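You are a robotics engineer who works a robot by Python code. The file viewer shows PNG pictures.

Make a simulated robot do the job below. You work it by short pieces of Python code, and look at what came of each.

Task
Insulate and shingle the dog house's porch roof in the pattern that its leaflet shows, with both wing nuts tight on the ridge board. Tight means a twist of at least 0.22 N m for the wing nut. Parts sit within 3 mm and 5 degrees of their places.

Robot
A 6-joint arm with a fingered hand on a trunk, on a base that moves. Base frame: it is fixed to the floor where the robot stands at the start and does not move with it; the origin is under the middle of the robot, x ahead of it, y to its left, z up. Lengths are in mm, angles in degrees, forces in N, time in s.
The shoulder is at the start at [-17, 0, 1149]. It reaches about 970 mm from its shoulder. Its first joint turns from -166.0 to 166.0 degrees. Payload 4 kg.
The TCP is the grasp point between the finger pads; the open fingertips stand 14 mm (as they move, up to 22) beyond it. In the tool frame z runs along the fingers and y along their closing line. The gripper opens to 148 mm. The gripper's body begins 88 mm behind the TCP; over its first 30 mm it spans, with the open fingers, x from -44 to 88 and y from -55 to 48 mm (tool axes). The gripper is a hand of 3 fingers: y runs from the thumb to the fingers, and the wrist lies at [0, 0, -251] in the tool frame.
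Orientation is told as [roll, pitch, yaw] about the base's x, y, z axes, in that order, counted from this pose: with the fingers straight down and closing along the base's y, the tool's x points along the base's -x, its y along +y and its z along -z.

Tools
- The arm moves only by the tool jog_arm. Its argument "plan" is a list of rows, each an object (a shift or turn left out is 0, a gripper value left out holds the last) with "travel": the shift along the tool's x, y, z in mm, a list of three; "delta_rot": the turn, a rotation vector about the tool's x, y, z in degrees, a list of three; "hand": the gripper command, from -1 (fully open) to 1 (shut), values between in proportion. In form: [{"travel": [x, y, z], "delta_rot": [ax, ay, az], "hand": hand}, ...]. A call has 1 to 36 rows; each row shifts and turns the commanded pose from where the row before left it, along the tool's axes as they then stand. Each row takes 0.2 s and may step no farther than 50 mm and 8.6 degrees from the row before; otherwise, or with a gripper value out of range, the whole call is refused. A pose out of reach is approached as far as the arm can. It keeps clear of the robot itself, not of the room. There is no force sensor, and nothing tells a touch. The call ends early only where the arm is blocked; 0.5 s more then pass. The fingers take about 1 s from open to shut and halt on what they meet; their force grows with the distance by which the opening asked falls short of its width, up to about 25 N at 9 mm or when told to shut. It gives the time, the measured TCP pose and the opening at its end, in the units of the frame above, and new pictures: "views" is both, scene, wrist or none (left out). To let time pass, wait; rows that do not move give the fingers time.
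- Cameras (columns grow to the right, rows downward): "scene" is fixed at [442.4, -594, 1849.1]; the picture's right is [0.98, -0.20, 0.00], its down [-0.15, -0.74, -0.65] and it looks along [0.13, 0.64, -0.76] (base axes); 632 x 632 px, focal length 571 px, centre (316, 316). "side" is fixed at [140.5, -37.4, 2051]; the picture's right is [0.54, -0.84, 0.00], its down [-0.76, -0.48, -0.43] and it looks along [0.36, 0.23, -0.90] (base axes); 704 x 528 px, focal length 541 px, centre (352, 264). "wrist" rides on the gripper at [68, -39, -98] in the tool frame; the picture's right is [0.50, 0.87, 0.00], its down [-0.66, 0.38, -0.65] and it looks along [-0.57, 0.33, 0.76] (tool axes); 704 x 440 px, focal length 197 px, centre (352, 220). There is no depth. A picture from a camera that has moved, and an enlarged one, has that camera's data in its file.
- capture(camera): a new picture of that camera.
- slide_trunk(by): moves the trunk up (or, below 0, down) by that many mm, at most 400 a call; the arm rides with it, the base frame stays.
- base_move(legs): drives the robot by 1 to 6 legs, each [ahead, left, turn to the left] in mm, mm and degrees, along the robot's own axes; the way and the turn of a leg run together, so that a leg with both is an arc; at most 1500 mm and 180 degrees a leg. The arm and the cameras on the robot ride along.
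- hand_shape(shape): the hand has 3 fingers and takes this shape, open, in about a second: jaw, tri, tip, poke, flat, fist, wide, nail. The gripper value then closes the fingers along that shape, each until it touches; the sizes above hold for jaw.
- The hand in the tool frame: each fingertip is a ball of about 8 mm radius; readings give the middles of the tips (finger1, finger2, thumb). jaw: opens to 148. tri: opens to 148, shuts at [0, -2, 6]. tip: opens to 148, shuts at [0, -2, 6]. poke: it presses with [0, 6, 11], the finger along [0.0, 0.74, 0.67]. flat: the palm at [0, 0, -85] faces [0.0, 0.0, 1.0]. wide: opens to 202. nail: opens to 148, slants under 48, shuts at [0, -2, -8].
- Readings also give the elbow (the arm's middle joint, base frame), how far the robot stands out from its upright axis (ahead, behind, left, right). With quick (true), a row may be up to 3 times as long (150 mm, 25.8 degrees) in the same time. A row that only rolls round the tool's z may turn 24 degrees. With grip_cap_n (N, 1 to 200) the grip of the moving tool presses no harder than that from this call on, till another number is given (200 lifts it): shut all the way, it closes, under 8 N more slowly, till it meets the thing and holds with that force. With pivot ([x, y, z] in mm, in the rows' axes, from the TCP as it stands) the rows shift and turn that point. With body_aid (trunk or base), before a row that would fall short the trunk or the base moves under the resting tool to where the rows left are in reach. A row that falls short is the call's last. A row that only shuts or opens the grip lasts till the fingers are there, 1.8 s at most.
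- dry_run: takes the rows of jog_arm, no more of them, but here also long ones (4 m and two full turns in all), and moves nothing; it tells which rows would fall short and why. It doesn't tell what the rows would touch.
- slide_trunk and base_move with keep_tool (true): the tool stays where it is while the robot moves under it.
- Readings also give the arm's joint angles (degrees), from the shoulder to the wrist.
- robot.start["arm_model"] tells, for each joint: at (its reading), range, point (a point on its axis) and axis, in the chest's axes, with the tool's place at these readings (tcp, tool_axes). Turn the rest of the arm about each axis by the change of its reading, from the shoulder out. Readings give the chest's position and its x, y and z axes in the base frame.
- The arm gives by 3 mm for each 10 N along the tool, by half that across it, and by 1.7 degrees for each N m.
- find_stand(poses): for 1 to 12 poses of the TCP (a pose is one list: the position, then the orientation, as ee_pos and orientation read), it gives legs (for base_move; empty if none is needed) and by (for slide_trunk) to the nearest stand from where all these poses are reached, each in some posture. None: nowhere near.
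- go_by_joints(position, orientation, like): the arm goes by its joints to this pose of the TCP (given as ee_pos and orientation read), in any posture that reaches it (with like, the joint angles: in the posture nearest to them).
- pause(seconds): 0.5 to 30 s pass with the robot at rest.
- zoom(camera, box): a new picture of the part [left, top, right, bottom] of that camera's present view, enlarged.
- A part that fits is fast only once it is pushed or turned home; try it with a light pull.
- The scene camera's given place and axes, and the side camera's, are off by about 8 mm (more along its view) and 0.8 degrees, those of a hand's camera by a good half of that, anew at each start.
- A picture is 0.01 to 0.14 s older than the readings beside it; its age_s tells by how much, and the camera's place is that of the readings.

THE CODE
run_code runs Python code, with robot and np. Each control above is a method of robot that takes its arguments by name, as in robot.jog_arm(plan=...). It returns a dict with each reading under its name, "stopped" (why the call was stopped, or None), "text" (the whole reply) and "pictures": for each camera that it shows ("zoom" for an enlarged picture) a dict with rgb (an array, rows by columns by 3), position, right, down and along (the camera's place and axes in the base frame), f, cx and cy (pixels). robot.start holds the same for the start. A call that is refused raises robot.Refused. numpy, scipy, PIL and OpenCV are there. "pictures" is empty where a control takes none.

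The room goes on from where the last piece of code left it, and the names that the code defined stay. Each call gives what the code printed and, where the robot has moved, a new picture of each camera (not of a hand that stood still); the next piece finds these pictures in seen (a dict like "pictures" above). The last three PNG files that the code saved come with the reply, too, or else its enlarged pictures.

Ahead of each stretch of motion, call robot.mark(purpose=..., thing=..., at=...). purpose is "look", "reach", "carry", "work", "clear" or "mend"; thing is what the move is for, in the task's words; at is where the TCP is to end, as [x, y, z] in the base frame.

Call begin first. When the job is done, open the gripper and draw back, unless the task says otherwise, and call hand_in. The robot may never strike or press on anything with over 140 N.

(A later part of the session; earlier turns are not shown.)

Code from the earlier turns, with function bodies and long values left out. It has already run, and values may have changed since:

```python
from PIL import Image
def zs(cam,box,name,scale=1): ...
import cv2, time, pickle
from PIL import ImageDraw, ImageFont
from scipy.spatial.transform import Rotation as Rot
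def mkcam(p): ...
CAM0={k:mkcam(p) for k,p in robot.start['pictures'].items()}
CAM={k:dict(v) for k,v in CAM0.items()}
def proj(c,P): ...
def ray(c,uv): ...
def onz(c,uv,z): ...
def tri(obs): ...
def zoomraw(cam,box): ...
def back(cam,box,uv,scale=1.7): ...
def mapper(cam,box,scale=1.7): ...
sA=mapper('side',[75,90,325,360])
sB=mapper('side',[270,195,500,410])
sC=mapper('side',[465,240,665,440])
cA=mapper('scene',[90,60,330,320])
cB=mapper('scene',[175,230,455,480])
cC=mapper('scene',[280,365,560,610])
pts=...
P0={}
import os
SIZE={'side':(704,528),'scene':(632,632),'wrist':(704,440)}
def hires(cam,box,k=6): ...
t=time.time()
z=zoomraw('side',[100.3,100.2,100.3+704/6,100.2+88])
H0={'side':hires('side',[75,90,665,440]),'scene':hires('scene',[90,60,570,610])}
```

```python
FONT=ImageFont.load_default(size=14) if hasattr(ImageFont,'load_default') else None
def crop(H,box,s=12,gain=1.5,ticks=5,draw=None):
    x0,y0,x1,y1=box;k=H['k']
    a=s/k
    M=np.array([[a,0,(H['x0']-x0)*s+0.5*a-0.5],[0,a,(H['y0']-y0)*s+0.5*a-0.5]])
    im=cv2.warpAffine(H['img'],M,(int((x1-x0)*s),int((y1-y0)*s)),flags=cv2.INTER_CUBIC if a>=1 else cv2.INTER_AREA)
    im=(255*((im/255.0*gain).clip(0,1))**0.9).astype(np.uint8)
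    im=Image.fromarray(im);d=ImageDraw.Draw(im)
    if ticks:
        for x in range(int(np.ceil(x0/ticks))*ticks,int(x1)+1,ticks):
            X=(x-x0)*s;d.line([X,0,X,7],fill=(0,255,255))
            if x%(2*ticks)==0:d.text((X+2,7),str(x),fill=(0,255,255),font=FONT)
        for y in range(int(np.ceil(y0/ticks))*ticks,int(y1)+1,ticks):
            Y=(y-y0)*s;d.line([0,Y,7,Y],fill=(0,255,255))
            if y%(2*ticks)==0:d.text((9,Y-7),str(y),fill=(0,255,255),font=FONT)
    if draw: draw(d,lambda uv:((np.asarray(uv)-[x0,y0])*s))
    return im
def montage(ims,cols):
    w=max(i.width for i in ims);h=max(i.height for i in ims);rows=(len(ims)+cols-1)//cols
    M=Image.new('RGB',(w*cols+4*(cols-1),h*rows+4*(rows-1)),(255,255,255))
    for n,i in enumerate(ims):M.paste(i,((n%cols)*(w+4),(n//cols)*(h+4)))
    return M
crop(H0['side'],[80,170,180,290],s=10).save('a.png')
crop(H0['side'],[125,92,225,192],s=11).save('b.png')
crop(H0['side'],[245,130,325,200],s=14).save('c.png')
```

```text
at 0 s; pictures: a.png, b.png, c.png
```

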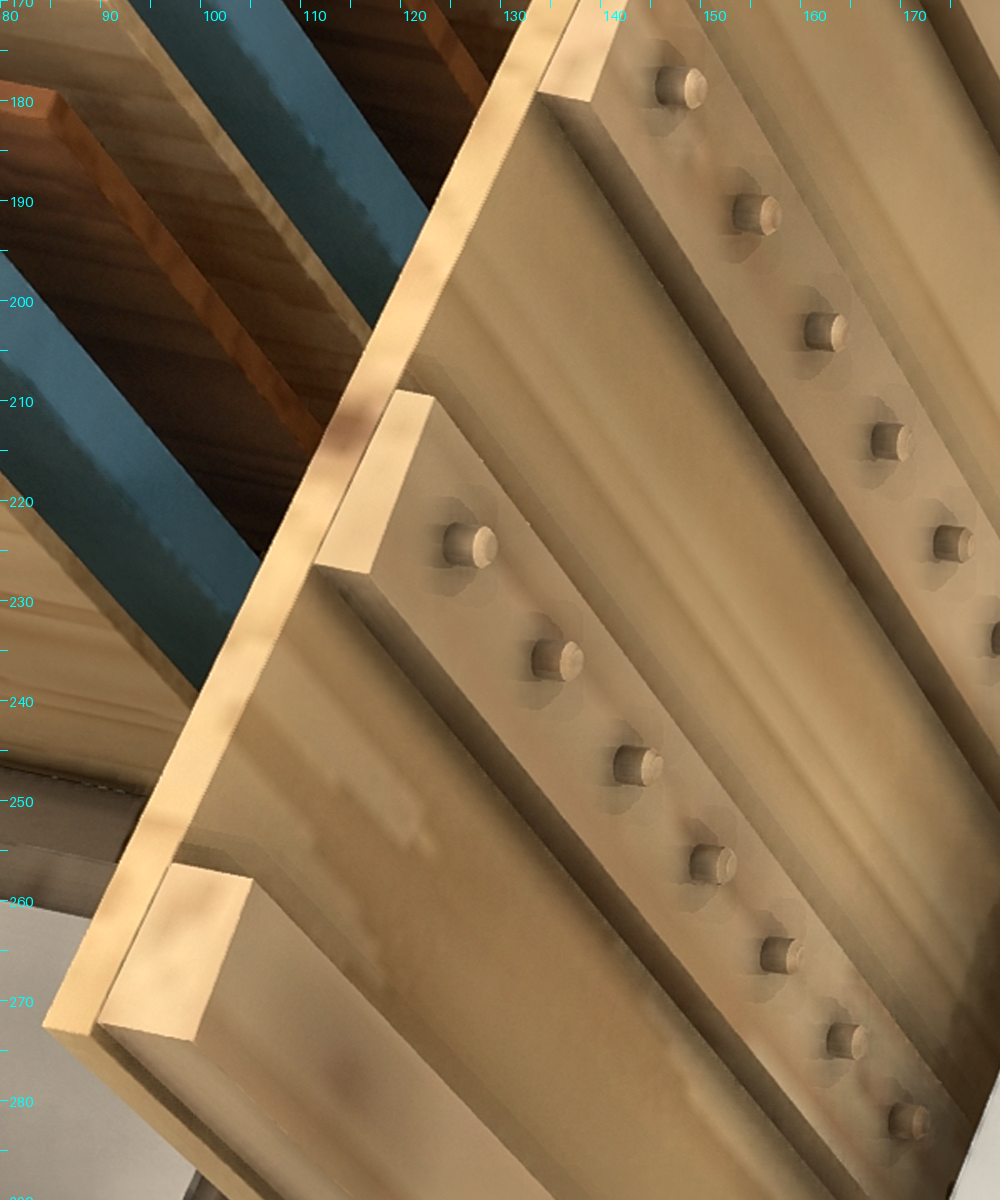

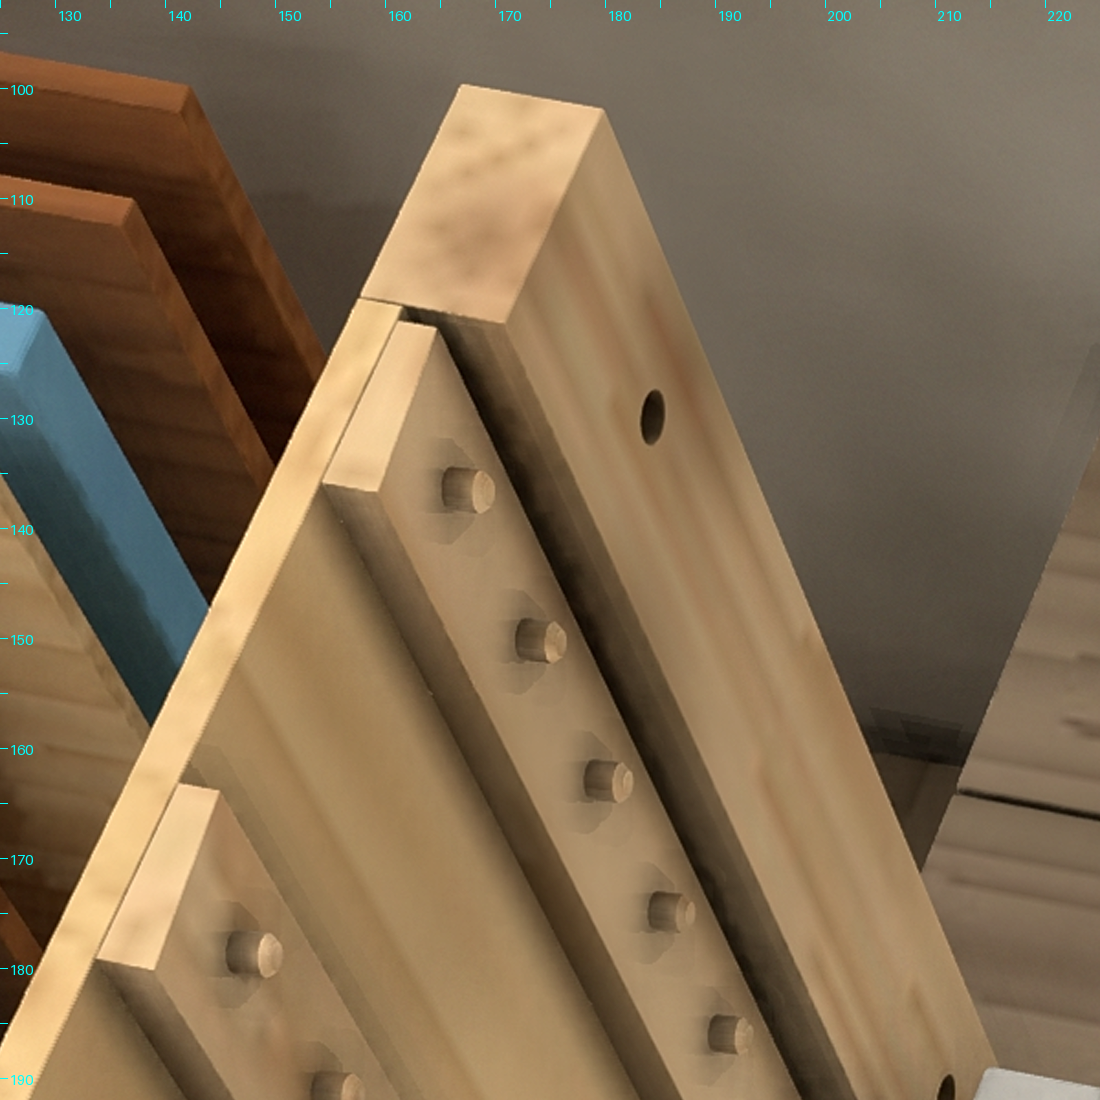

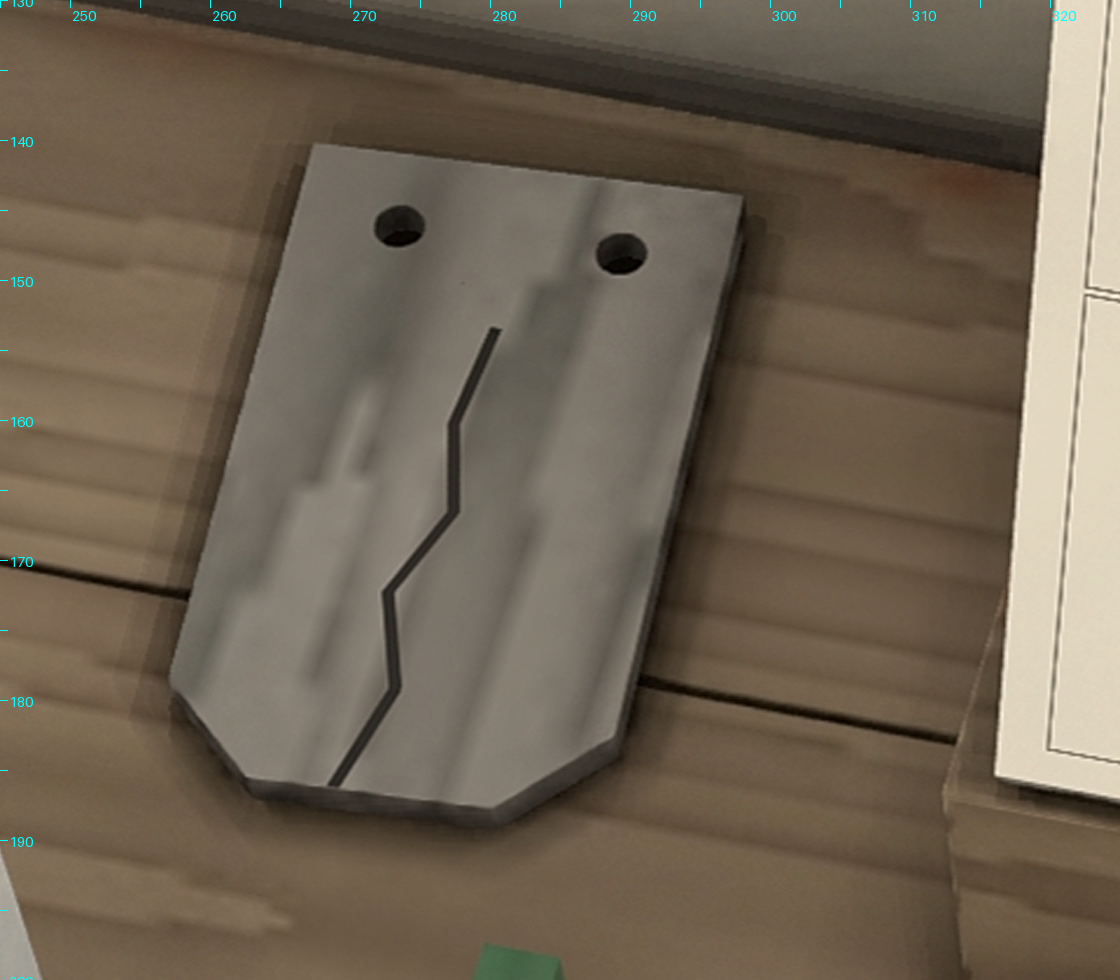

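```python
crop(H0['side'],[155,180,305,355],s=6.5,ticks=10).save('a.png')
montage([crop(H0['side'],[492,393,562,437],s=14),crop(H0['scene'],[285,492,355,572],s=10)],2).save('b.png')
crop(H0['side'],[475,245,645,400],s=7,ticks=10).save('c.png')
```

```text
at 0 s; pictures: a.png, b.png, c.png
```

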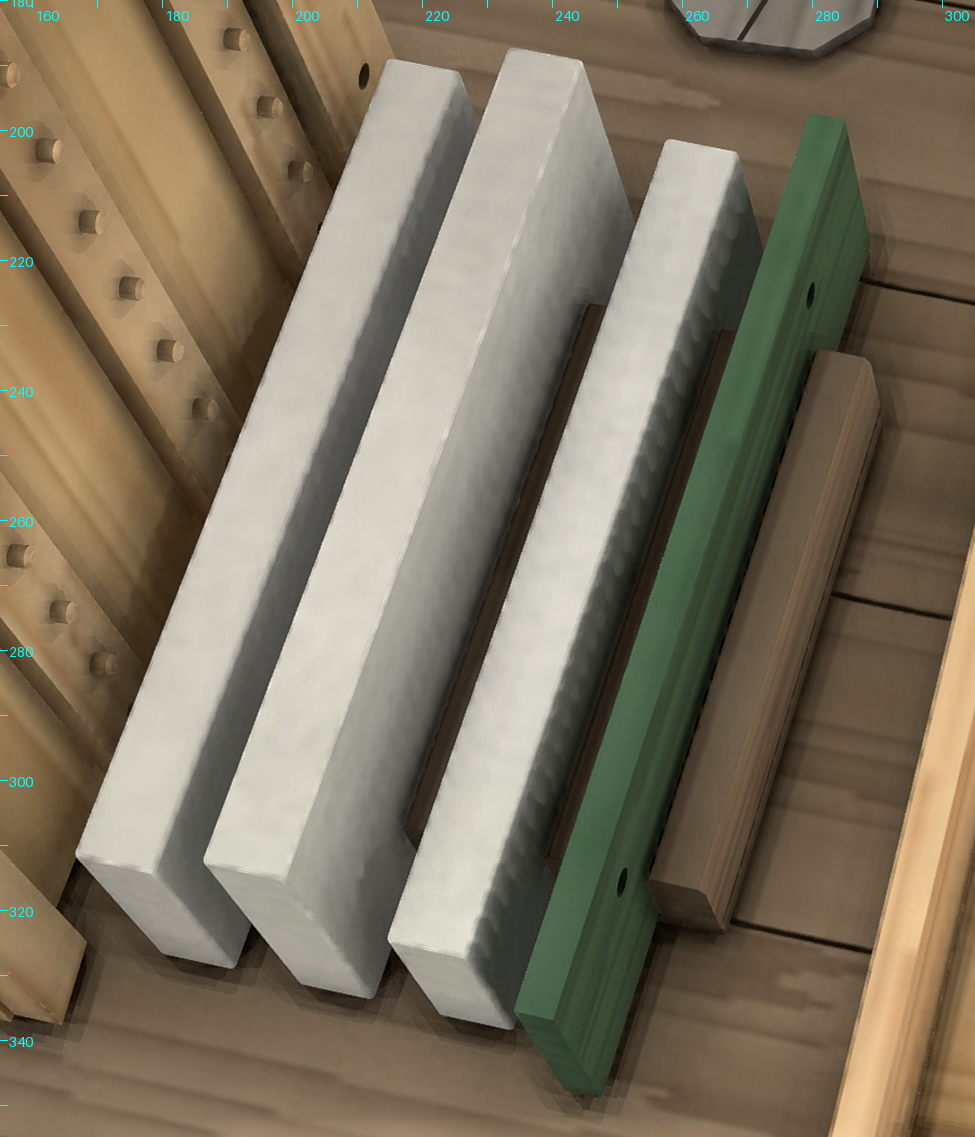

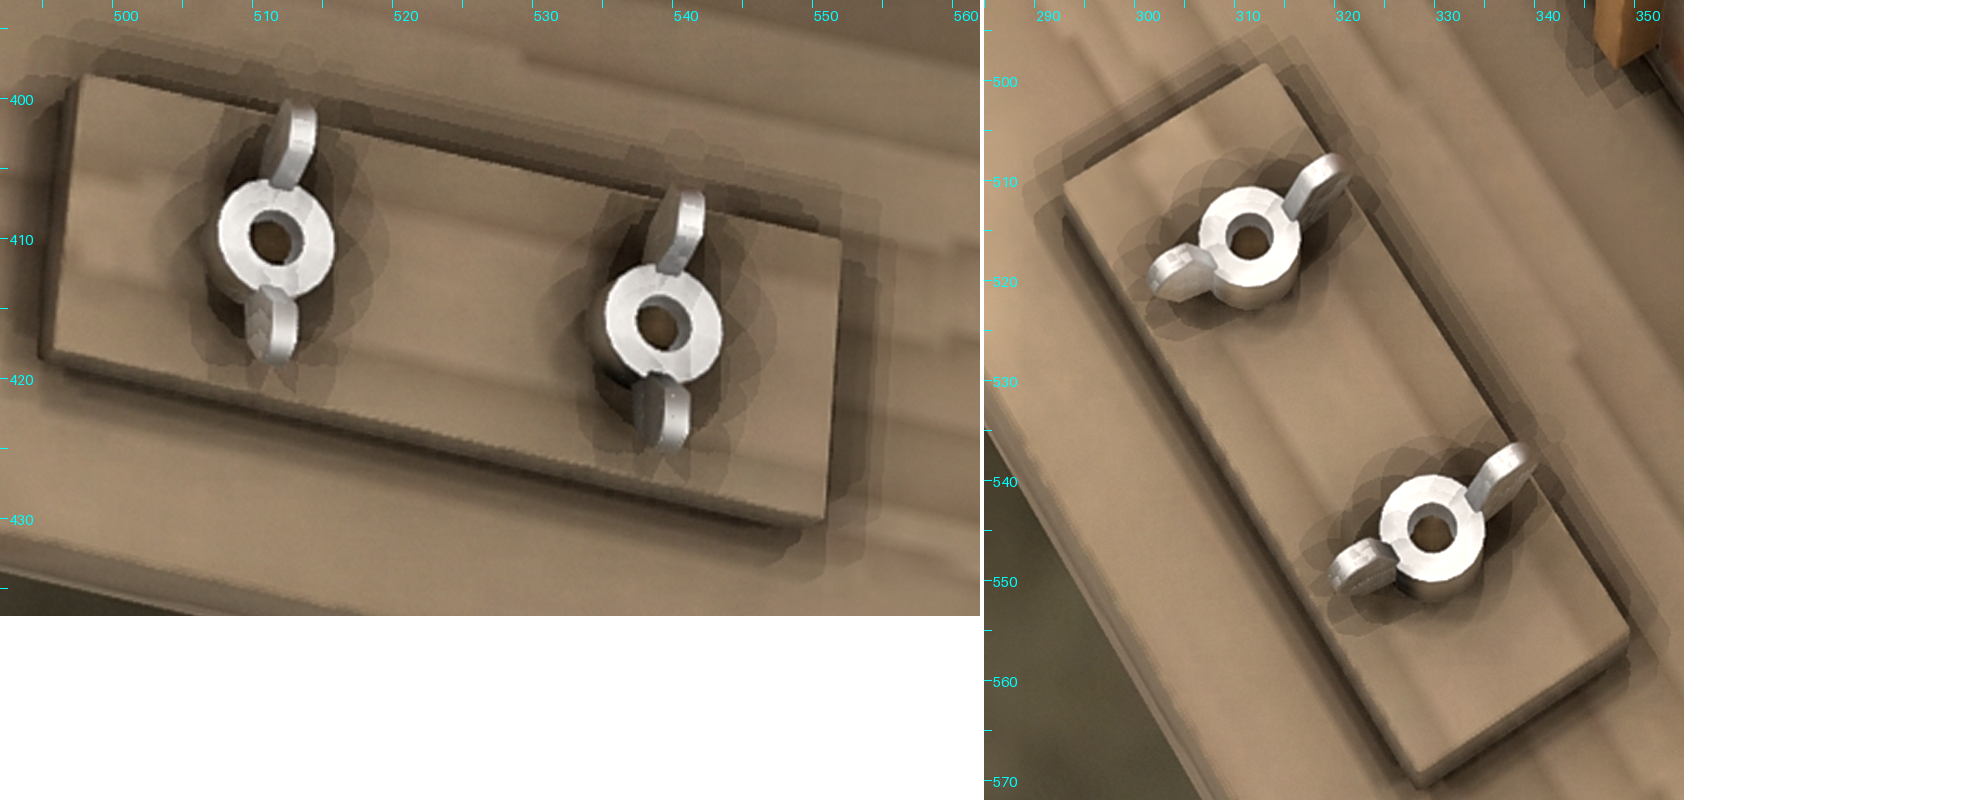

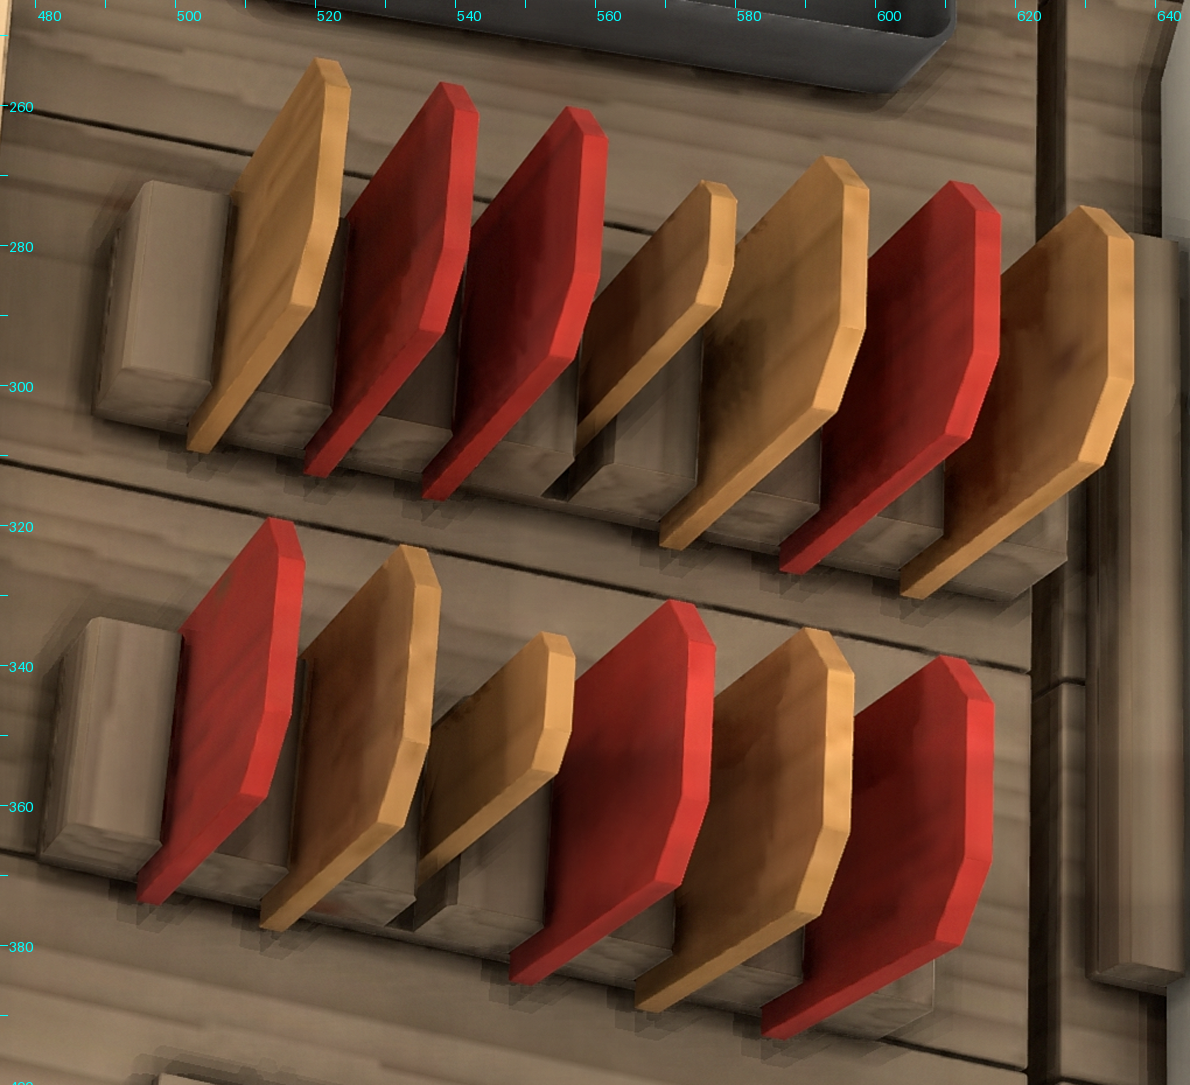

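```python
from scipy.ndimage import map_coordinates, gaussian_filter1d
def Rz(a): return Rot.from_euler('z',a,degrees=True).as_matrix()
def Rx(a): return Rot.from_euler('x',a,degrees=True).as_matrix()
def Ry(a): return Rot.from_euler('y',a,degrees=True).as_matrix()
def Rv(v): return Rot.from_rotvec(np.radians(v)).as_matrix()
def T(R=np.eye(3),p=(0,0,0)):
    M=np.eye(4);M[:3,:3]=R;M[:3,3]=p;return M
def ap(M,P): return np.asarray(P,float)@M[:3,:3].T+M[:3,3]
def prism(poly,h0,h1):
    poly=np.asarray(poly,float);n=len(poly)
    return np.vstack([np.c_[poly,np.full(n,h0)],np.c_[poly,np.full(n,h1)]])
def box(x0,x1,y0,y1,z0,z1): return prism([(x0,y0),(x1,y0),(x1,y1),(x0,y1)],z0,z1)
def prismY(polyxz,y0,y1):
    V=prism(polyxz,y0,y1);return V[:,[0,2,1]]
def cyl(x,y,r,z0,z1,n=12):
    a=np.arange(n)*2*np.pi/n;return prism(np.c_[x+r*np.cos(a),y+r*np.sin(a)],z0,z1)
def edges_of(V):
    n=len(V)//2
    return [(i,(i+1)%n) for i in range(n)]+[(n+i,n+(i+1)%n) for i in range(n)]+[(i,n+i) for i in range(n)]
def planes_of(V):
    n=len(V)//2;c=V.mean(0);F=[(0,n//3,2*n//3 if n>4 else 2),(n,n+n//3,n+(2*n//3 if n>4 else 2))]+[(i,(i+1)%n,n+i) for i in range(n)]
    N=[];D=[]
    for a,b,d in F:
        m=np.cross(V[b]-V[a],V[d]-V[a]);m/=np.linalg.norm(m)+1e-12
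        if m@(V[a]-c)<0:m=-m
        N.append(m);D.append(m@V[a])
    return np.array(N),np.array(D)
def hidden(C,P,objs,eps=0.25):
    hid=np.zeros(len(P),bool);d=P-C
    for V in objs.values():
        N,D=planes_of(V);num=(D-eps)-N@C;den=d@N.T
        with np.errstate(divide='ignore',invalid='ignore'): t=num[None,:]/den
        t0=np.where(den<0,t,-np.inf).max(1);t1=np.where(den>0,t,np.inf).min(1)
        hid|=(t0<t1)&(t0<1)&(t1>0)
    return hid
def adj(c,d):
    """camera corrected by d=(dx,dy,dz mm, rx,ry,rz deg) in its own axes"""
    o=dict(c);o['C']=c['C']+np.asarray(d[:3])@c['R'];o['R']=Rv(d[3:6]).T@c['R'];return o
def hcam(H): return mkcam(dict(H['pic'],f=CAM0[H['cam']]['f'],cx=CAM0[H['cam']]['cx'],cy=CAM0[H['cam']]['cy']))
def overlay(H,c,objs,boxpx,s=6,gain=1.5,col=(0,255,0),only=None,pts=None,ticks=10,occ=True):
    def dr(d,m):
        for k,V in objs.items():
            if only and not any(k.startswith(o) for o in only):continue
            for i,j in edges_of(V):
                L=np.linalg.norm(V[j]-V[i]);t=np.linspace(0,1,max(2,int(L/2)))[:,None];P=V[i]*(1-t)+V[j]*t
                ok=((P-c['C'])@c['R'][2]>5)
                if occ: ok&=~hidden(c['C'],P,objs)
                for q in m(proj(c,P[ok])): d.point((q[0],q[1]),fill=col)
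        if pts is not None:
            for q in m(proj(c,np.array(pts))): d.ellipse([q[0]-2,q[1]-2,q[0]+2,q[1]+2],outline=(255,0,255))
    return crop(H,boxpx,s,gain,ticks,dr)
def measure(H,c,objs,win,only=None,piece=14.0,thr=2.0,mask=None,skip=None):
    """find image edges near the model's edges. win in base px. returns rows (name,i,j,t,qx,qy,nx,ny,w)"""
    if 'g' not in H: H['g']=np.log(cv2.GaussianBlur(H['img'].astype(np.float32),(0,0),0.8)+12.0)
    G=H['g'];k=H['k'];out=[];offs=np.arange(-win*k-2,win*k+2.01,0.5)
    for name,V in objs.items():
        if name.startswith('_') or (only and not any(name.startswith(o) for o in only)):continue
        for i,j in edges_of(V):
            if skip and skip(name,i,j):continue
            L=np.linalg.norm(V[j]-V[i])
            if L<4: continue
            n=max(1,int(round(L/piece)));m=9
            tt=(np.arange(n)[:,None]+np.linspace(0.12,0.88,m)[None,:])/n
            P=V[i]+tt.reshape(-1,1)*(V[j]-V[i])
            bad=(hidden(c['C'],P,objs)|((P-c['C'])@c['R'][2]<10)).reshape(n,m).any(1)
            uv=proj(c,P).reshape(n,m,2)
            for a in range(n):
                if bad[a]:continue
                e=uv[a,-1]-uv[a,0];l=np.linalg.norm(e)
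                if l*k<4:continue
                nn=np.array([-e[1],e[0]])/l
                if mask is not None and mask(uv[a]):continue
                X=(uv[a]-[H['x0'],H['y0']])*k-0.5
                S=X[:,None,:]+offs[None,:,None]*nn
                if S.min()<1 or S[...,0].max()>G.shape[1]-2 or S[...,1].max()>G.shape[0]-2:continue
                prof=cv2.remap(G,S[...,0].astype(np.float32),S[...,1].astype(np.float32),cv2.INTER_LINEAR).mean(0)
                g=np.linalg.norm(gaussian_filter1d(prof,1.2,axis=0,order=1),axis=1)*200
                g2=g[4:-4]*np.exp(-0.5*(offs[4:-4]/(win*k))**2)
                b=int(np.argmax(g2))+4
                while 0<b<len(g)-1 and (g[b+1]>g[b] or g[b-1]>g[b]): b+=1 if g[b+1]>g[b-1] else -1
                if b<3 or b>len(g)-4 or g[b]<thr:continue
                o=offs[b]+0.5*0.5*(g[b-1]-g[b+1])/(g[b-1]-2*g[b]+g[b+1]-1e-9)
                q=uv[a,m//2]+nn*o/k
                out.append((name,i,j,tt[a,m//2],q[0],q[1],nn[0],nn[1],min(1.0,g[b]/10)))
    return out
class Pack:
    def __init__(s,rows):
        s.names=sorted(set(r[0] for r in rows));s.d={}
        for nme in s.names:
            A=np.array([r[1:] for r in rows if r[0]==nme],float);s.d[nme]=(A[:,0].astype(int),A[:,1].astype(int),A[:,2:3],A[:,3:5],A[:,5:7],A[:,7])
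    def res(s,c,objs):
        o=[np.zeros(0)]
        for nme in s.names:
            i,j,t,q,n,w=s.d[nme];V=objs[nme];o.append(((proj(c,V[i]*(1-t)+V[j]*t)-q)*n).sum(1)*w)
        return np.concatenate(o)
def solve(fun,p,free,prior=None,iters=6,fs=0.12,verbose=False):
    """robust Gauss-Newton; fun(p)->(edge residuals px, other residuals in sigmas)"""
    p=dict(p);prior=prior or {}
    for it in range(iters):
        e,o=fun(p);J=[];Jo=[]
        for k in free:
            q=dict(p);q[k]+=1e-3;e2,o2=fun(q);J.append((e2-e)/1e-3);Jo.append((o2-o)/1e-3)
        J=np.array(J).T;Jo=np.array(Jo).T.reshape(len(o),len(free))
        Pm=np.diag([1/prior[k][1] if k in prior else 1/30 for k in free]);pr=np.array([(p[k]-prior[k][0])/prior[k][1] if k in prior else 0 for k in free])
        dx=np.zeros(len(free))
        for inner in range(8):
            r=e+J@dx;sc=max(fs,1.2*np.median(np.abs(r))) if len(r) else fs
            w=1/np.sqrt(1+(r/sc)**2)/(2*sc)
            A=np.vstack([J*w[:,None],Jo,Pm]);b=np.concatenate([e*w,o,pr])
            dx=-np.linalg.lstsq(A,b,rcond=None)[0]
        for k,d in zip(free,dx):p[k]+=d
        if np.abs(dx).max()<0.01:break
    sd=np.sqrt(np.diag(np.linalg.inv(A.T@A)))
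    return p,dict(zip(free,sd)),(np.median(np.abs(fun(p)[0])) if len(e) else 0)
def cd(p,cam): return [p[cam+str(i)] for i in range(6)]
# ---- models
def Tframe(p): return T(Rz(p['fa']),(p['fx'],p['fy'],p['zt']))
def frame_objs(p):
    L,W,rt,rh,bh=p['L'],p['W'],p['rt'],p['rh'],p['bh']
    o={'railL':box(0,L,W,W+rt,0,rh),'railR':box(0,L,-W-rt,-W,0,rh),
       'beamE':box(0,p['be'],-W,W,0,bh),'beamR':box(p['br'],L,-W,W,0,bh),
       'raf1':box(p['be'],p['br'],p['r1a'],p['r1b'],0,bh),'raf2':box(p['be'],p['br'],p['r2a'],p['r2b'],0,bh),
       'floorA':box(p['be'],p['br'],p['r1b'],W,0,p['fh']),'floorB':box(p['be'],p['br'],p['r2b'],p['r1a'],0,p['fh']),'floorC':box(p['be'],p['br'],-W,p['r2a'],0,p['fh'])}
    M=Tframe(p);return {k:ap(M,v) for k,v in o.items()}
def Tstand(p,n): return T(Rz(p[n+'a'])@Rx(p[n+'l']),(p[n+'x'],p[n+'y'],p['zt']))
def deck_local(p):
    # x from eave to ridge, y across (left +), z up from the underside
    w=p['dW'];t=p['dt'];o={'deckS':box(0,p['dr'],-w,w,0,t),'deckR':box(p['dr'],p['dL'],-w,w,0,p['drh']),
      'deckE':prismY([(p['de0'],t),(p['de1'],t),(p['de1'],p['deh1']),(p['de0'],p['deh0'])],-w+p['di'],w-p['di'])}
    for i in range(3):
        a=p['db0']+i*p['dbp'];b=a+p['dbw']
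        o['deckB%d'%i]=prismY([(a,t),(b,t),(b,p['dbh1']),(a,p['dbh0'])],-w+p['di'],w-p['di'])
    return o
def Tdeck0(p): return Tstand(p,'D')@T(Rx(90),(0,0,p['dW']))
def shingle_poly(p,half=False):
    w=p['sh'] if half else p['sw'];c=p['sch'] if half else p['sc'];d=p['sdh'] if half else p['sd'];L=p['sL']
    return [(0,-w),(0,w),(-L+d,w),(-L,w-c),(-L,-w+c),(-L+d,-w)]   # head at x=0, tail at -L
def shingle_local(p,half=False): return prism(shingle_poly(p,half),0,p['st'])
SH=['N%d'%i for i in range(6)]+['F%d'%i for i in range(7)]
HALF={'N2','F3'}
def Tsh0(p,n): # standing: local -x is up, local z is horizontal
    return Tstand(p,n)@T(np.array([[0,1,0],[0,0,-1],[-1,0,0]],float),(0,p['st']/2,0))
def rack_objs(p):
    o={}
    for n in 'ABC': o['foam'+n]=ap(Tstand(p,n),box(0,p['FL'],-p['Ft']/2,p['Ft']/2,0,p['Fw'+n]))
    o['ridge']=ap(Tstand(p,'G'),box(0,p['GL'],-p['Gt']/2,p['Gt']/2,0,p['Gw']))
    for k,v in deck_local(p).items():o[k]=ap(Tdeck0(p),v)
    o['_rk']=ap(Tstand(p,'G'),box(70,280,-32,230,0,25))
    return o
def sh_objs(p,names=None):
    o={n:ap(Tsh0(p,n),shingle_local(p,n in HALF)) for n in (names if names is not None else SH)}
    for r,n in (('N',6),('F',7)):
        M=T(Rz(p['sra']),(p['sr'+r+'x'],p['sr'+r+'y'],p['zt']));o['_sr'+r]=ap(M,box(-35,35,-40*(n-1)-35,35,0,28))
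    return o
print(np.linalg.det(np.array([[0,1,0],[0,0,-1],[-1,0,0]],float)))
p=dict(zt=853,fx=400,fy=78,fa=22.4,L=390,W=178,rt=17,rh=60,bh=31,be=23,br=344,r1a=54,r1b=75,r2a=-95,r2b=-74,fh=6,su=366,sv=117,sz=85,
 FL=317,Ft=25,FwA=105,FwB=130,FwC=87,Ax=274,Ay=503,Aa=19.5,Al=0,Bx=292,By=454,Ba=19.5,Bl=0,Cx=310,Cy=405,Ca=19.5,Cl=0,
 GL=350,Gt=12,Gw=92,Gx=311,Gy=361,Ga=19.5,Gl=0,Dx=218,Dy=551,Da=19.3,Dl=0,
 dW=177,dt=7,dr=345,dL=390,drh=22,de0=2,de1=32,deh0=22,deh1=20,di=1,db0=95,dbp=106,dbw=36,dbh0=16,dbh1=13,
 sw=42,sh=21,sc=20,sd=15,sch=10,sdh=8,sL=135,st=8)
for c in ('side','scene','wrist'):
    for i in range(6):p[c+str(i)]=0.0
PRI={}
for c,sp,sa in (('side',6,0.55),('scene',6,0.55),('wrist',3,0.35)):
    for i in range(6):PRI[c+str(i)]=(0,[sp,sp,sp*1.8,sa,sa,sa][i])
def model_pts(p):
    F=Tframe(p);L,W,rt,rh,bh=p['L'],p['W'],p['rt'],p['rh'],p['bh']
    m={'railL_far_out':(L,W+rt,rh),'railL_far_in':(L,W,rh),'railL_near_out':(0,W+rt,rh),'railL_near_in':(0,W,rh),
    'railR_far_out':(L,-W-rt,rh),'railR_far_in':(L,-W,rh),'railR_near_out':(0,-W-rt,rh),'railR_near_in':(0,-W,rh),
    'studLtop':(p['su'],p['sv'],p['sz']),'studLbase':(p['su'],p['sv'],bh),'studRtop':(p['su'],-p['sv'],p['sz']),'studRbase':(p['su'],-p['sv'],bh)}
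    for r in '12':
        for e,u in (('far',p['br']),('near',p['be'])):
            m['raf%s_%s_L'%(r,e)]=(u,p['r%sb'%r],bh);m['raf%s_%s_R'%(r,e)]=(u,p['r%sa'%r],bh)
    m={k:ap(F,v) for k,v in m.items()}
    for n,sg in (('A',1),('B',-1),('C',-1)):
        m['foam%s_top_near'%n]=ap(Tstand(p,n),(0,sg*p['Ft']/2,p['Fw'+n]));m['foam%s_top_far'%n]=ap(Tstand(p,n),(p['FL'],sg*p['Ft']/2,p['Fw'+n]))
    G=Tstand(p,'G');m['ridge_top_far']=ap(G,(p['GL'],-p['Gt']/2,p['Gw']));m['ridge_top_near']=ap(G,(0,-p['Gt']/2,p['Gw']));m['ridge_bot_near']=ap(G,(0,-p['Gt']/2,0))
    D=Tdeck0(p);m['deck_top_near']=ap(D,(0,p['dW'],0));m['deck_top_far']=ap(D,(p['dL'],p['dW'],p['drh']));m['deck_bot_near']=ap(D,(p['de0'],-p['dW'],p['deh0']))
    return m
def f0(p):
    m=model_pts(p);cs=adj(CAM0['side'],cd(p,'side'));cc=adj(CAM0['scene'],cd(p,'scene'))
    return np.concatenate([np.r_[proj(cs,m[k])-pts[k][0],proj(cc,m[k])-pts[k][1]] for k in m]),np.zeros(0)
free=[c+str(i) for c in ('side','scene') for i in range(6)]+'zt fx fy fa L W rt rh bh be br r1a r1b r2a r2b su sv sz FL FwA FwB FwC Ax Ay Aa Bx By Ba Cx Cy Ca GL Gw Gx Gy Ga Dx Dy Da dW dL'.split()
p,sd,med=solve(f0,p,free,PRI,fs=0.4)
print(med,{k:round(p[k],2) for k in free})
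```

```text
1.0
0.1194017334238282 {'side0': np.float64(0.36), 'side1': np.float64(-0.48), 'side2': np.float64(0.03), 'side3': np.float64(-0.2), 'side4': np.float64(-0.06), 'side5': np.float64(-0.24), 'scene0': np.float64(-0.55), 'scene1': np.float64(0.2), 'scene2': np.float64(0.24), 'scene3': np.float64(-0.35), 'scene4': np.float64(-0.09), 'scene5': np.float64(0.34), 'zt': np.float64(845.08), 'fx': np.float64(394.65), 'fy': np.float64(75.78), 'fa': np.float64(22.66), 'L': np.float64(394.26), 'W': np.float64(182.22), 'rt': np.float64(14.04), 'rh': np.float64(59.27), 'bh': np.float64(29.36), 'be': np.float64(24.82), 'br': np.float64(349.59), 'r1a': np.float64(53.86), 'r1b': np.float64(75.31), 'r2a': np.float64(-96.12), 'r2b': np.float64(-74.63), 'su': np.float64(371.82), 'sv': np.float64(118.55), 'sz': np.float64(82.58), 'FL': np.float64(320.53), 'FwA': np.float64(103.44), 'FwB': np.float64(129.77), 'FwC': np.float64(87.42), 'Ax': np.float64(270.38), 'Ay': np.float64(505.91), 'Aa': np.float64(20.0), 'Bx': np.float64(289.68), 'By': np.float64(454.96), 'Ba': np.float64(20.19), 'Cx': np.float64(306.85), 'Cy': np.float64(406.27), 'Ca': np.float64(19.8), 'GL': np.float64(353.36), 'Gw': np.float64(90.98), 'Gx': np.float64(308.17), 'Gy': np.float64(361.01), 'Ga': np.float64(19.97), 'Dx': np.float64(216.1), 'Dy': np.float64(554.73), 'Da': np.float64(19.47), 'dW': np.float64(179.25), 'dL': np.float64(392.76)}
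at 0 s; pictures: none, as the robot has not moved
```

```python
def pp(p,keys,sd=None): print(', '.join('%s=%.2f'%(k,p[k])+('±%.2f'%sd[k] if sd else '') for k in keys))
def all0(p): return {**frame_objs(p),**rack_objs(p)}
def skipf(name,i,j): return name.startswith('floor') or (name.startswith(('raf','beam')) and (i<4 and j<4))
camkeys=[c+str(i) for c in ('side','scene') for i in range(6)]
fkeys='zt fx fy fa L W rt rh bh be br r1a r1b r2a r2b'.split()
rkeys='FL Ft FwA FwB FwC Ax Ay Aa Al Bx By Ba Bl Cx Cy Ca Cl GL Gt Gw Gx Gy Ga Gl Dx Dy Da Dl dW dL dt dr drh de0 de1 deh0 deh1 di db0 dbp dbw dbh0 dbh1'.split()
for win in (2.0,1.2,0.7,0.5):
    O=all0(p);PK={c:Pack(measure(H0[c],adj(CAM0[c],cd(p,c)),O,win,skip=skipf)) for c in ('side','scene')}
    def f1(p):
        O=all0(p);return np.concatenate([PK[c].res(adj(CAM0[c],cd(p,c)),O) for c in PK]),np.zeros(0)
    p,sd,med=solve(f1,p,camkeys+fkeys+rkeys,PRI,iters=3,fs=0.06)
    print(win,med,len(f1(p)[0]))
pp(p,camkeys+fkeys+rkeys,sd)
O=all0(p)
overlay(H0['side'],adj(CAM0['side'],cd(p,'side')),O,[80,92,305,355],s=5).save('a.png')
overlay(H0['scene'],adj(CAM0['scene'],cd(p,'scene')),O,[95,70,450,475],s=3.4).save('b.png')
```

```text
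2.0 0.035360314969877155 2171
1.2 0.03287285340337919 2254
0.7 0.027831949832787316 2177
0.5 0.025091185990224852 2095
side0=-0.09±4.69, side1=0.45±4.27, side2=0.05±7.49, side3=0.03±0.02, side4=-0.29±0.14, side5=-0.19±0.30, scene0=0.35±4.85, scene1=-0.30±5.06, scene2=-0.06±7.61, scene3=-0.46±0.02, scene4=0.10±0.22, scene5=0.35±0.25, zt=828.05±10.99, fx=398.28±4.66, fy=83.93±5.22, fa=22.59±0.33, L=401.20±4.01, W=184.39±1.84, rt=15.67±0.17, rh=60.55±0.65, bh=29.24±0.36, be=24.97±0.26, br=356.16±3.56, r1a=55.38±0.56, r1b=77.34±0.77, r2a=-97.27±0.97, r2b=-75.23±0.75, FL=328.02±3.28, Ft=29.11±0.30, FwA=102.86±1.05, FwB=127.30±1.29, FwC=81.89±0.85, Ax=272.69±6.14, Ay=521.03±8.10, Aa=20.15±0.33, Al=-0.12±0.21, Bx=290.59±5.92, By=472.22±7.70, Ba=20.16±0.33, Bl=0.41±0.11, Cx=309.05±5.72, Cy=423.54±7.32, Ca=20.17±0.33, Cl=1.27±0.22, GL=362.42±3.62, Gt=14.10±0.16, Gw=92.07±0.94, Gx=308.58±5.53, Gy=373.10±6.93, Ga=20.15±0.33, Gl=0.16±0.09, Dx=216.85±6.43, Dy=572.63±8.52, Da=20.18±0.33, Dl=0.10±0.04, dW=181.62±1.82, dL=399.37±3.99, dt=9.19±0.12, dr=347.05±3.47, drh=28.63±0.31, de0=1.08±0.07, de1=33.35±0.35, deh0=25.56±0.43, deh1=24.10±0.32, di=0.25±0.10, db0=97.76±0.98, dbp=106.16±1.06, dbw=35.81±0.37, dbh0=16.04±0.19, dbh1=15.50±0.23
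at 0 s; pictures: a.png, b.png
```

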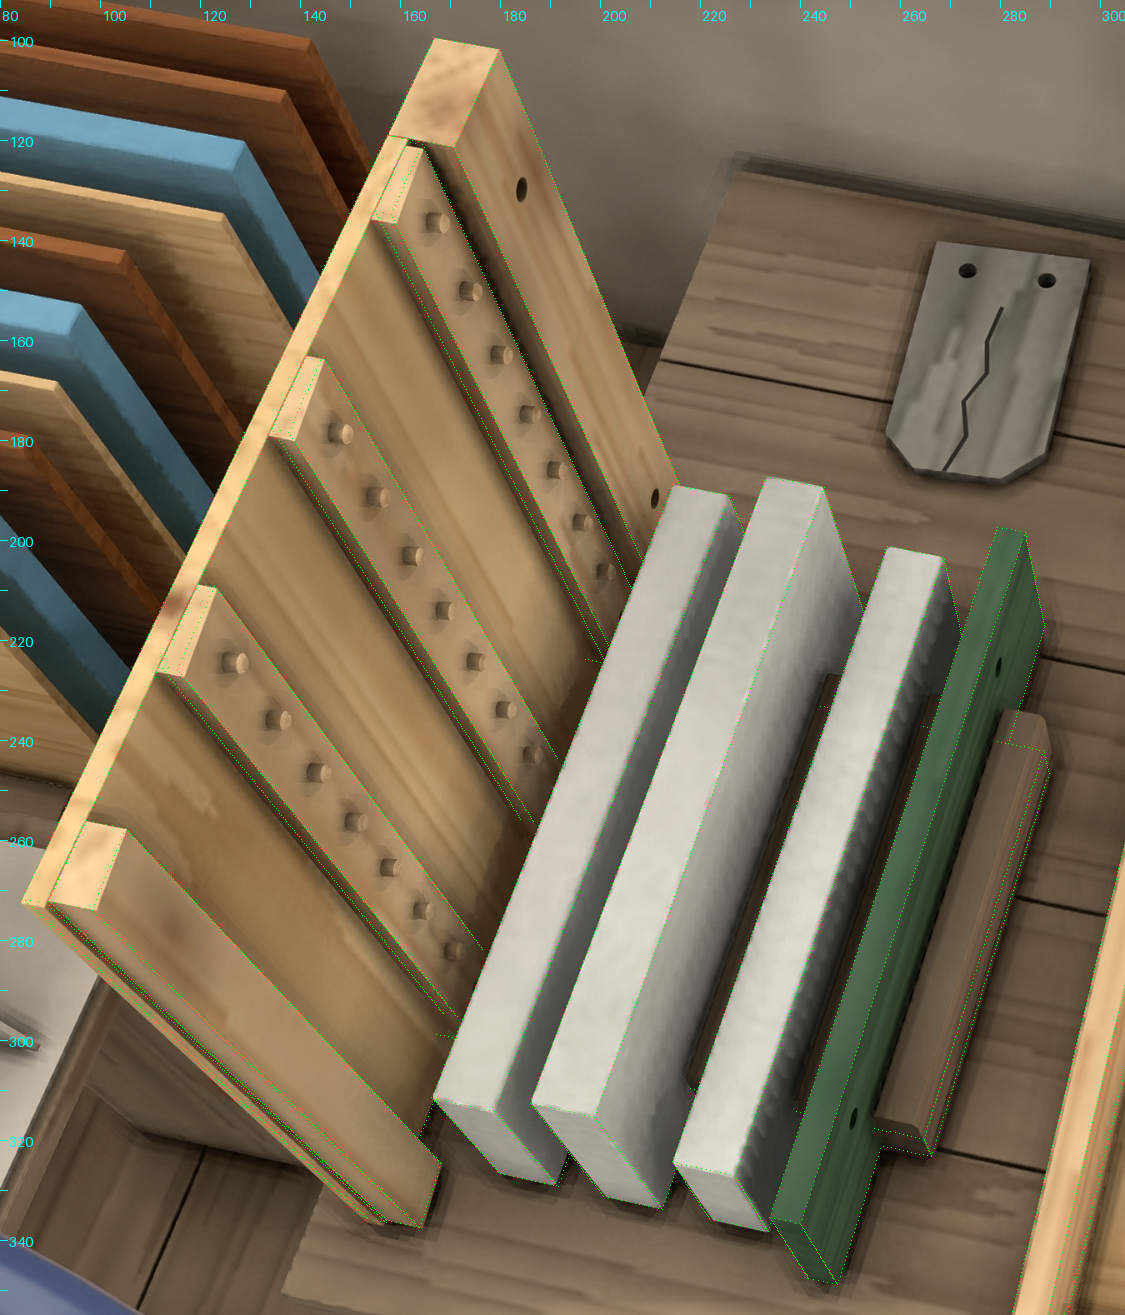

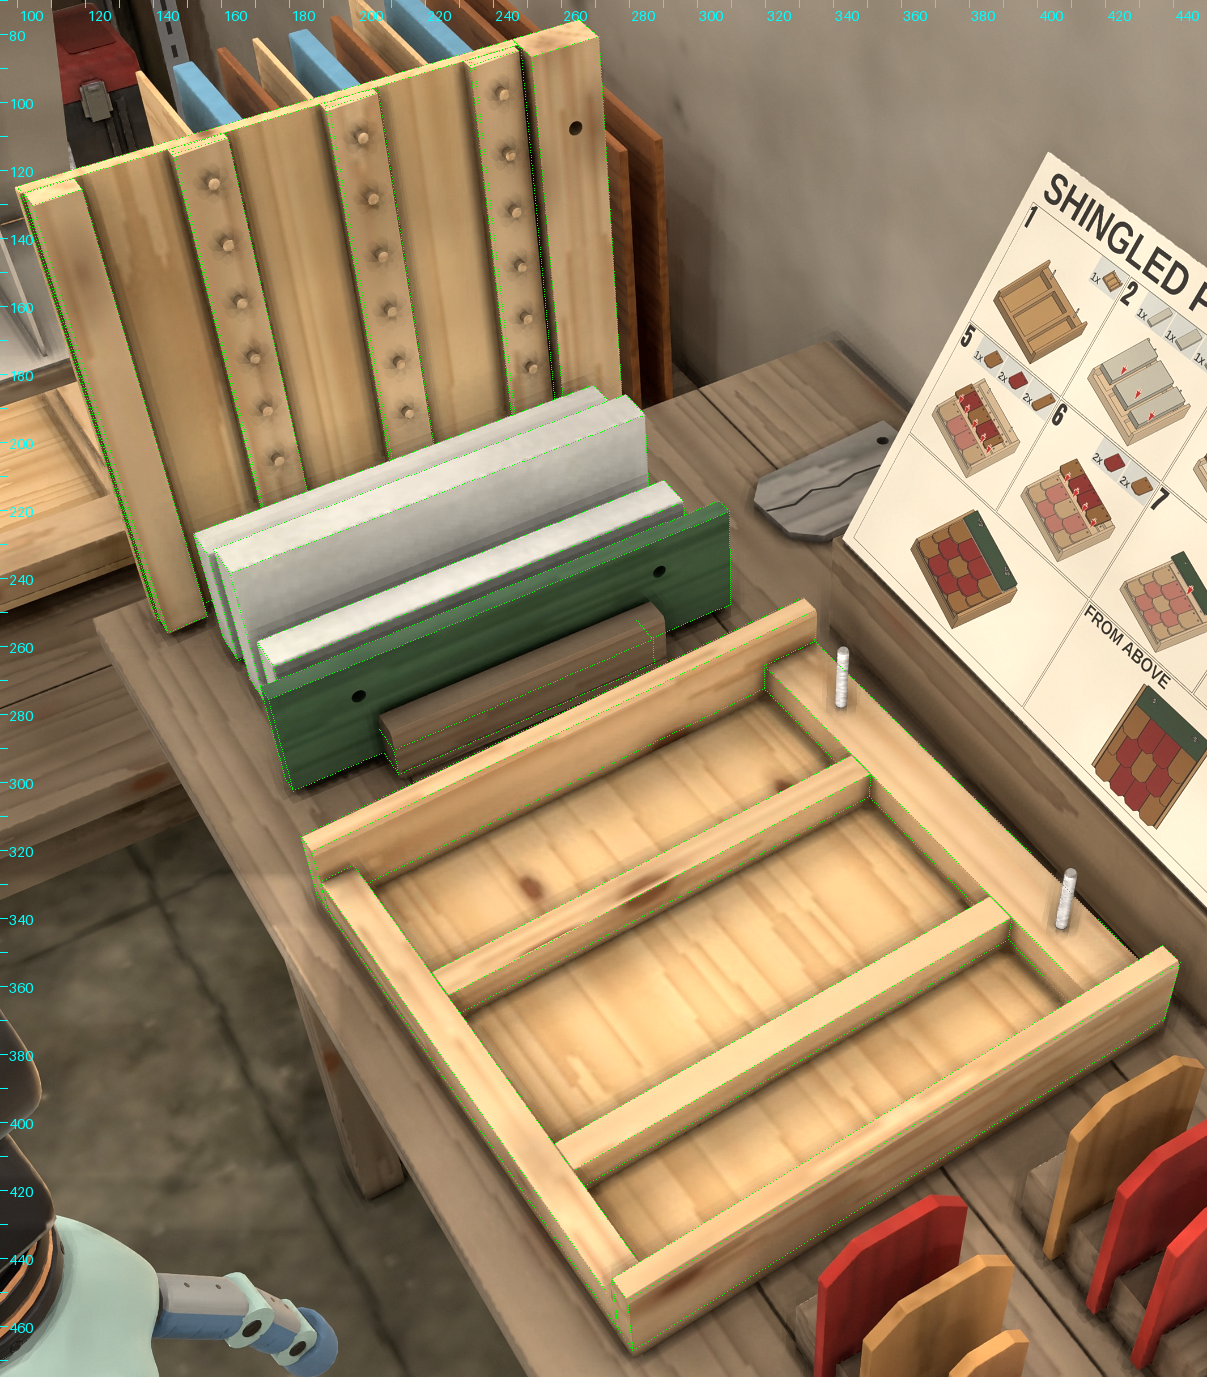

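```python
def cam(c,p_=None): return adj(CAM0[c],cd(p_ or p,c))
cs=cam('side')
m=lambda x,y:(245+x/14,130+y/14)
old=[onz(cs,m(*q),p['zt']+8) for q in [(314,143),(742,196),(616,736),(494,808),(248,778),(169,681),(399,226),(621,254)]]
o0=(old[0]+old[1])/2;ey=(old[0]-old[1]);ey/=np.linalg.norm(ey);ex=np.cross(ey,[0,0,1])
for q in old: print(np.array([(q-o0)@ex,(q-o0)@ey]))
print('hole dia',np.linalg.norm(onz(cs,m(374,226),p['zt']+8)-onz(cs,m(425,227),p['zt']+8)))
tops=dict(F0=(333,145),F1=(460,170),F2=(588,195),F3=(723,235),F4=(852,257),F5=(985,285),F6=(1120,310),N0=(287,635),N1=(422,665),N2=(560,692),N3=(698,722),N4=(838,752),N5=(979,782))
topc=dict(F0=(572,148),F1=(628,210),F2=(686,276),F3=(750,350),F4=(792,430),F5=(868,508),F6=(945,588),N0=(298,310),N1=(350,378),N2=(402,453),N3=(458,528),N4=(523,608),N5=(597,690))
for n in SH:
    P,e=tri([(cs,(475+tops[n][0]/7,245+tops[n][1]/7)),(cam('scene'),cC(topc[n]))]);print(n,P-[0,0,p['zt']],round(e,1))
    p[n+'x'],p[n+'y']=P[:2];p[n+'a']=21;p[n+'l']=0
Hh={'scene':hires('scene',[85,430,200,610]),'side':hires('side',[535,455,650,528])}
montage([crop(Hh['scene'],[135,435,200,490],s=12),crop(Hh['scene'],[85,550,150,605],s=12),crop(Hh['side'],[540,460,605,515],s=12)],2).save('a.png')
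crop(H0['wrist'],[110,100,560,400],s=3.4,ticks=10).save('b.png')
```

```text
[ 0.   43.49]
[  0.   -43.49]
[-129.24  -44.62]
[-148.78  -24.95]
[-149.21   22.93]
[-129.83   42.89]
[-17.46  22.33]
[-17.55 -22.59]
hole dia 10.136582817032899
N0 [ 609.85 -132.13  154.74] 0.0
N1 [ 623.28 -169.17  154.58] 0.4
N2 [ 636.65 -206.82  154.04] 0.6
N3 [ 649.76 -244.06  154.54] 0.5
N4 [ 665.03 -281.82  152.69] 0.3
N5 [ 681.97 -319.64  150.07] 2.3
F0 [758.58 -76.09 157.41] 2.1
F1 [ 772.98 -112.87  155.89] 2.0
F2 [ 787.47 -149.91  153.87] 2.1
F3 [ 800.9  -190.32  151.11] 0.4
F4 [ 809.01 -227.65  151.84] 5.7
F5 [ 827.09 -266.21  146.54] 4.3
F6 [ 844.15 -304.62  143.68] 3.5
at 0 s; pictures: a.png, b.png
```

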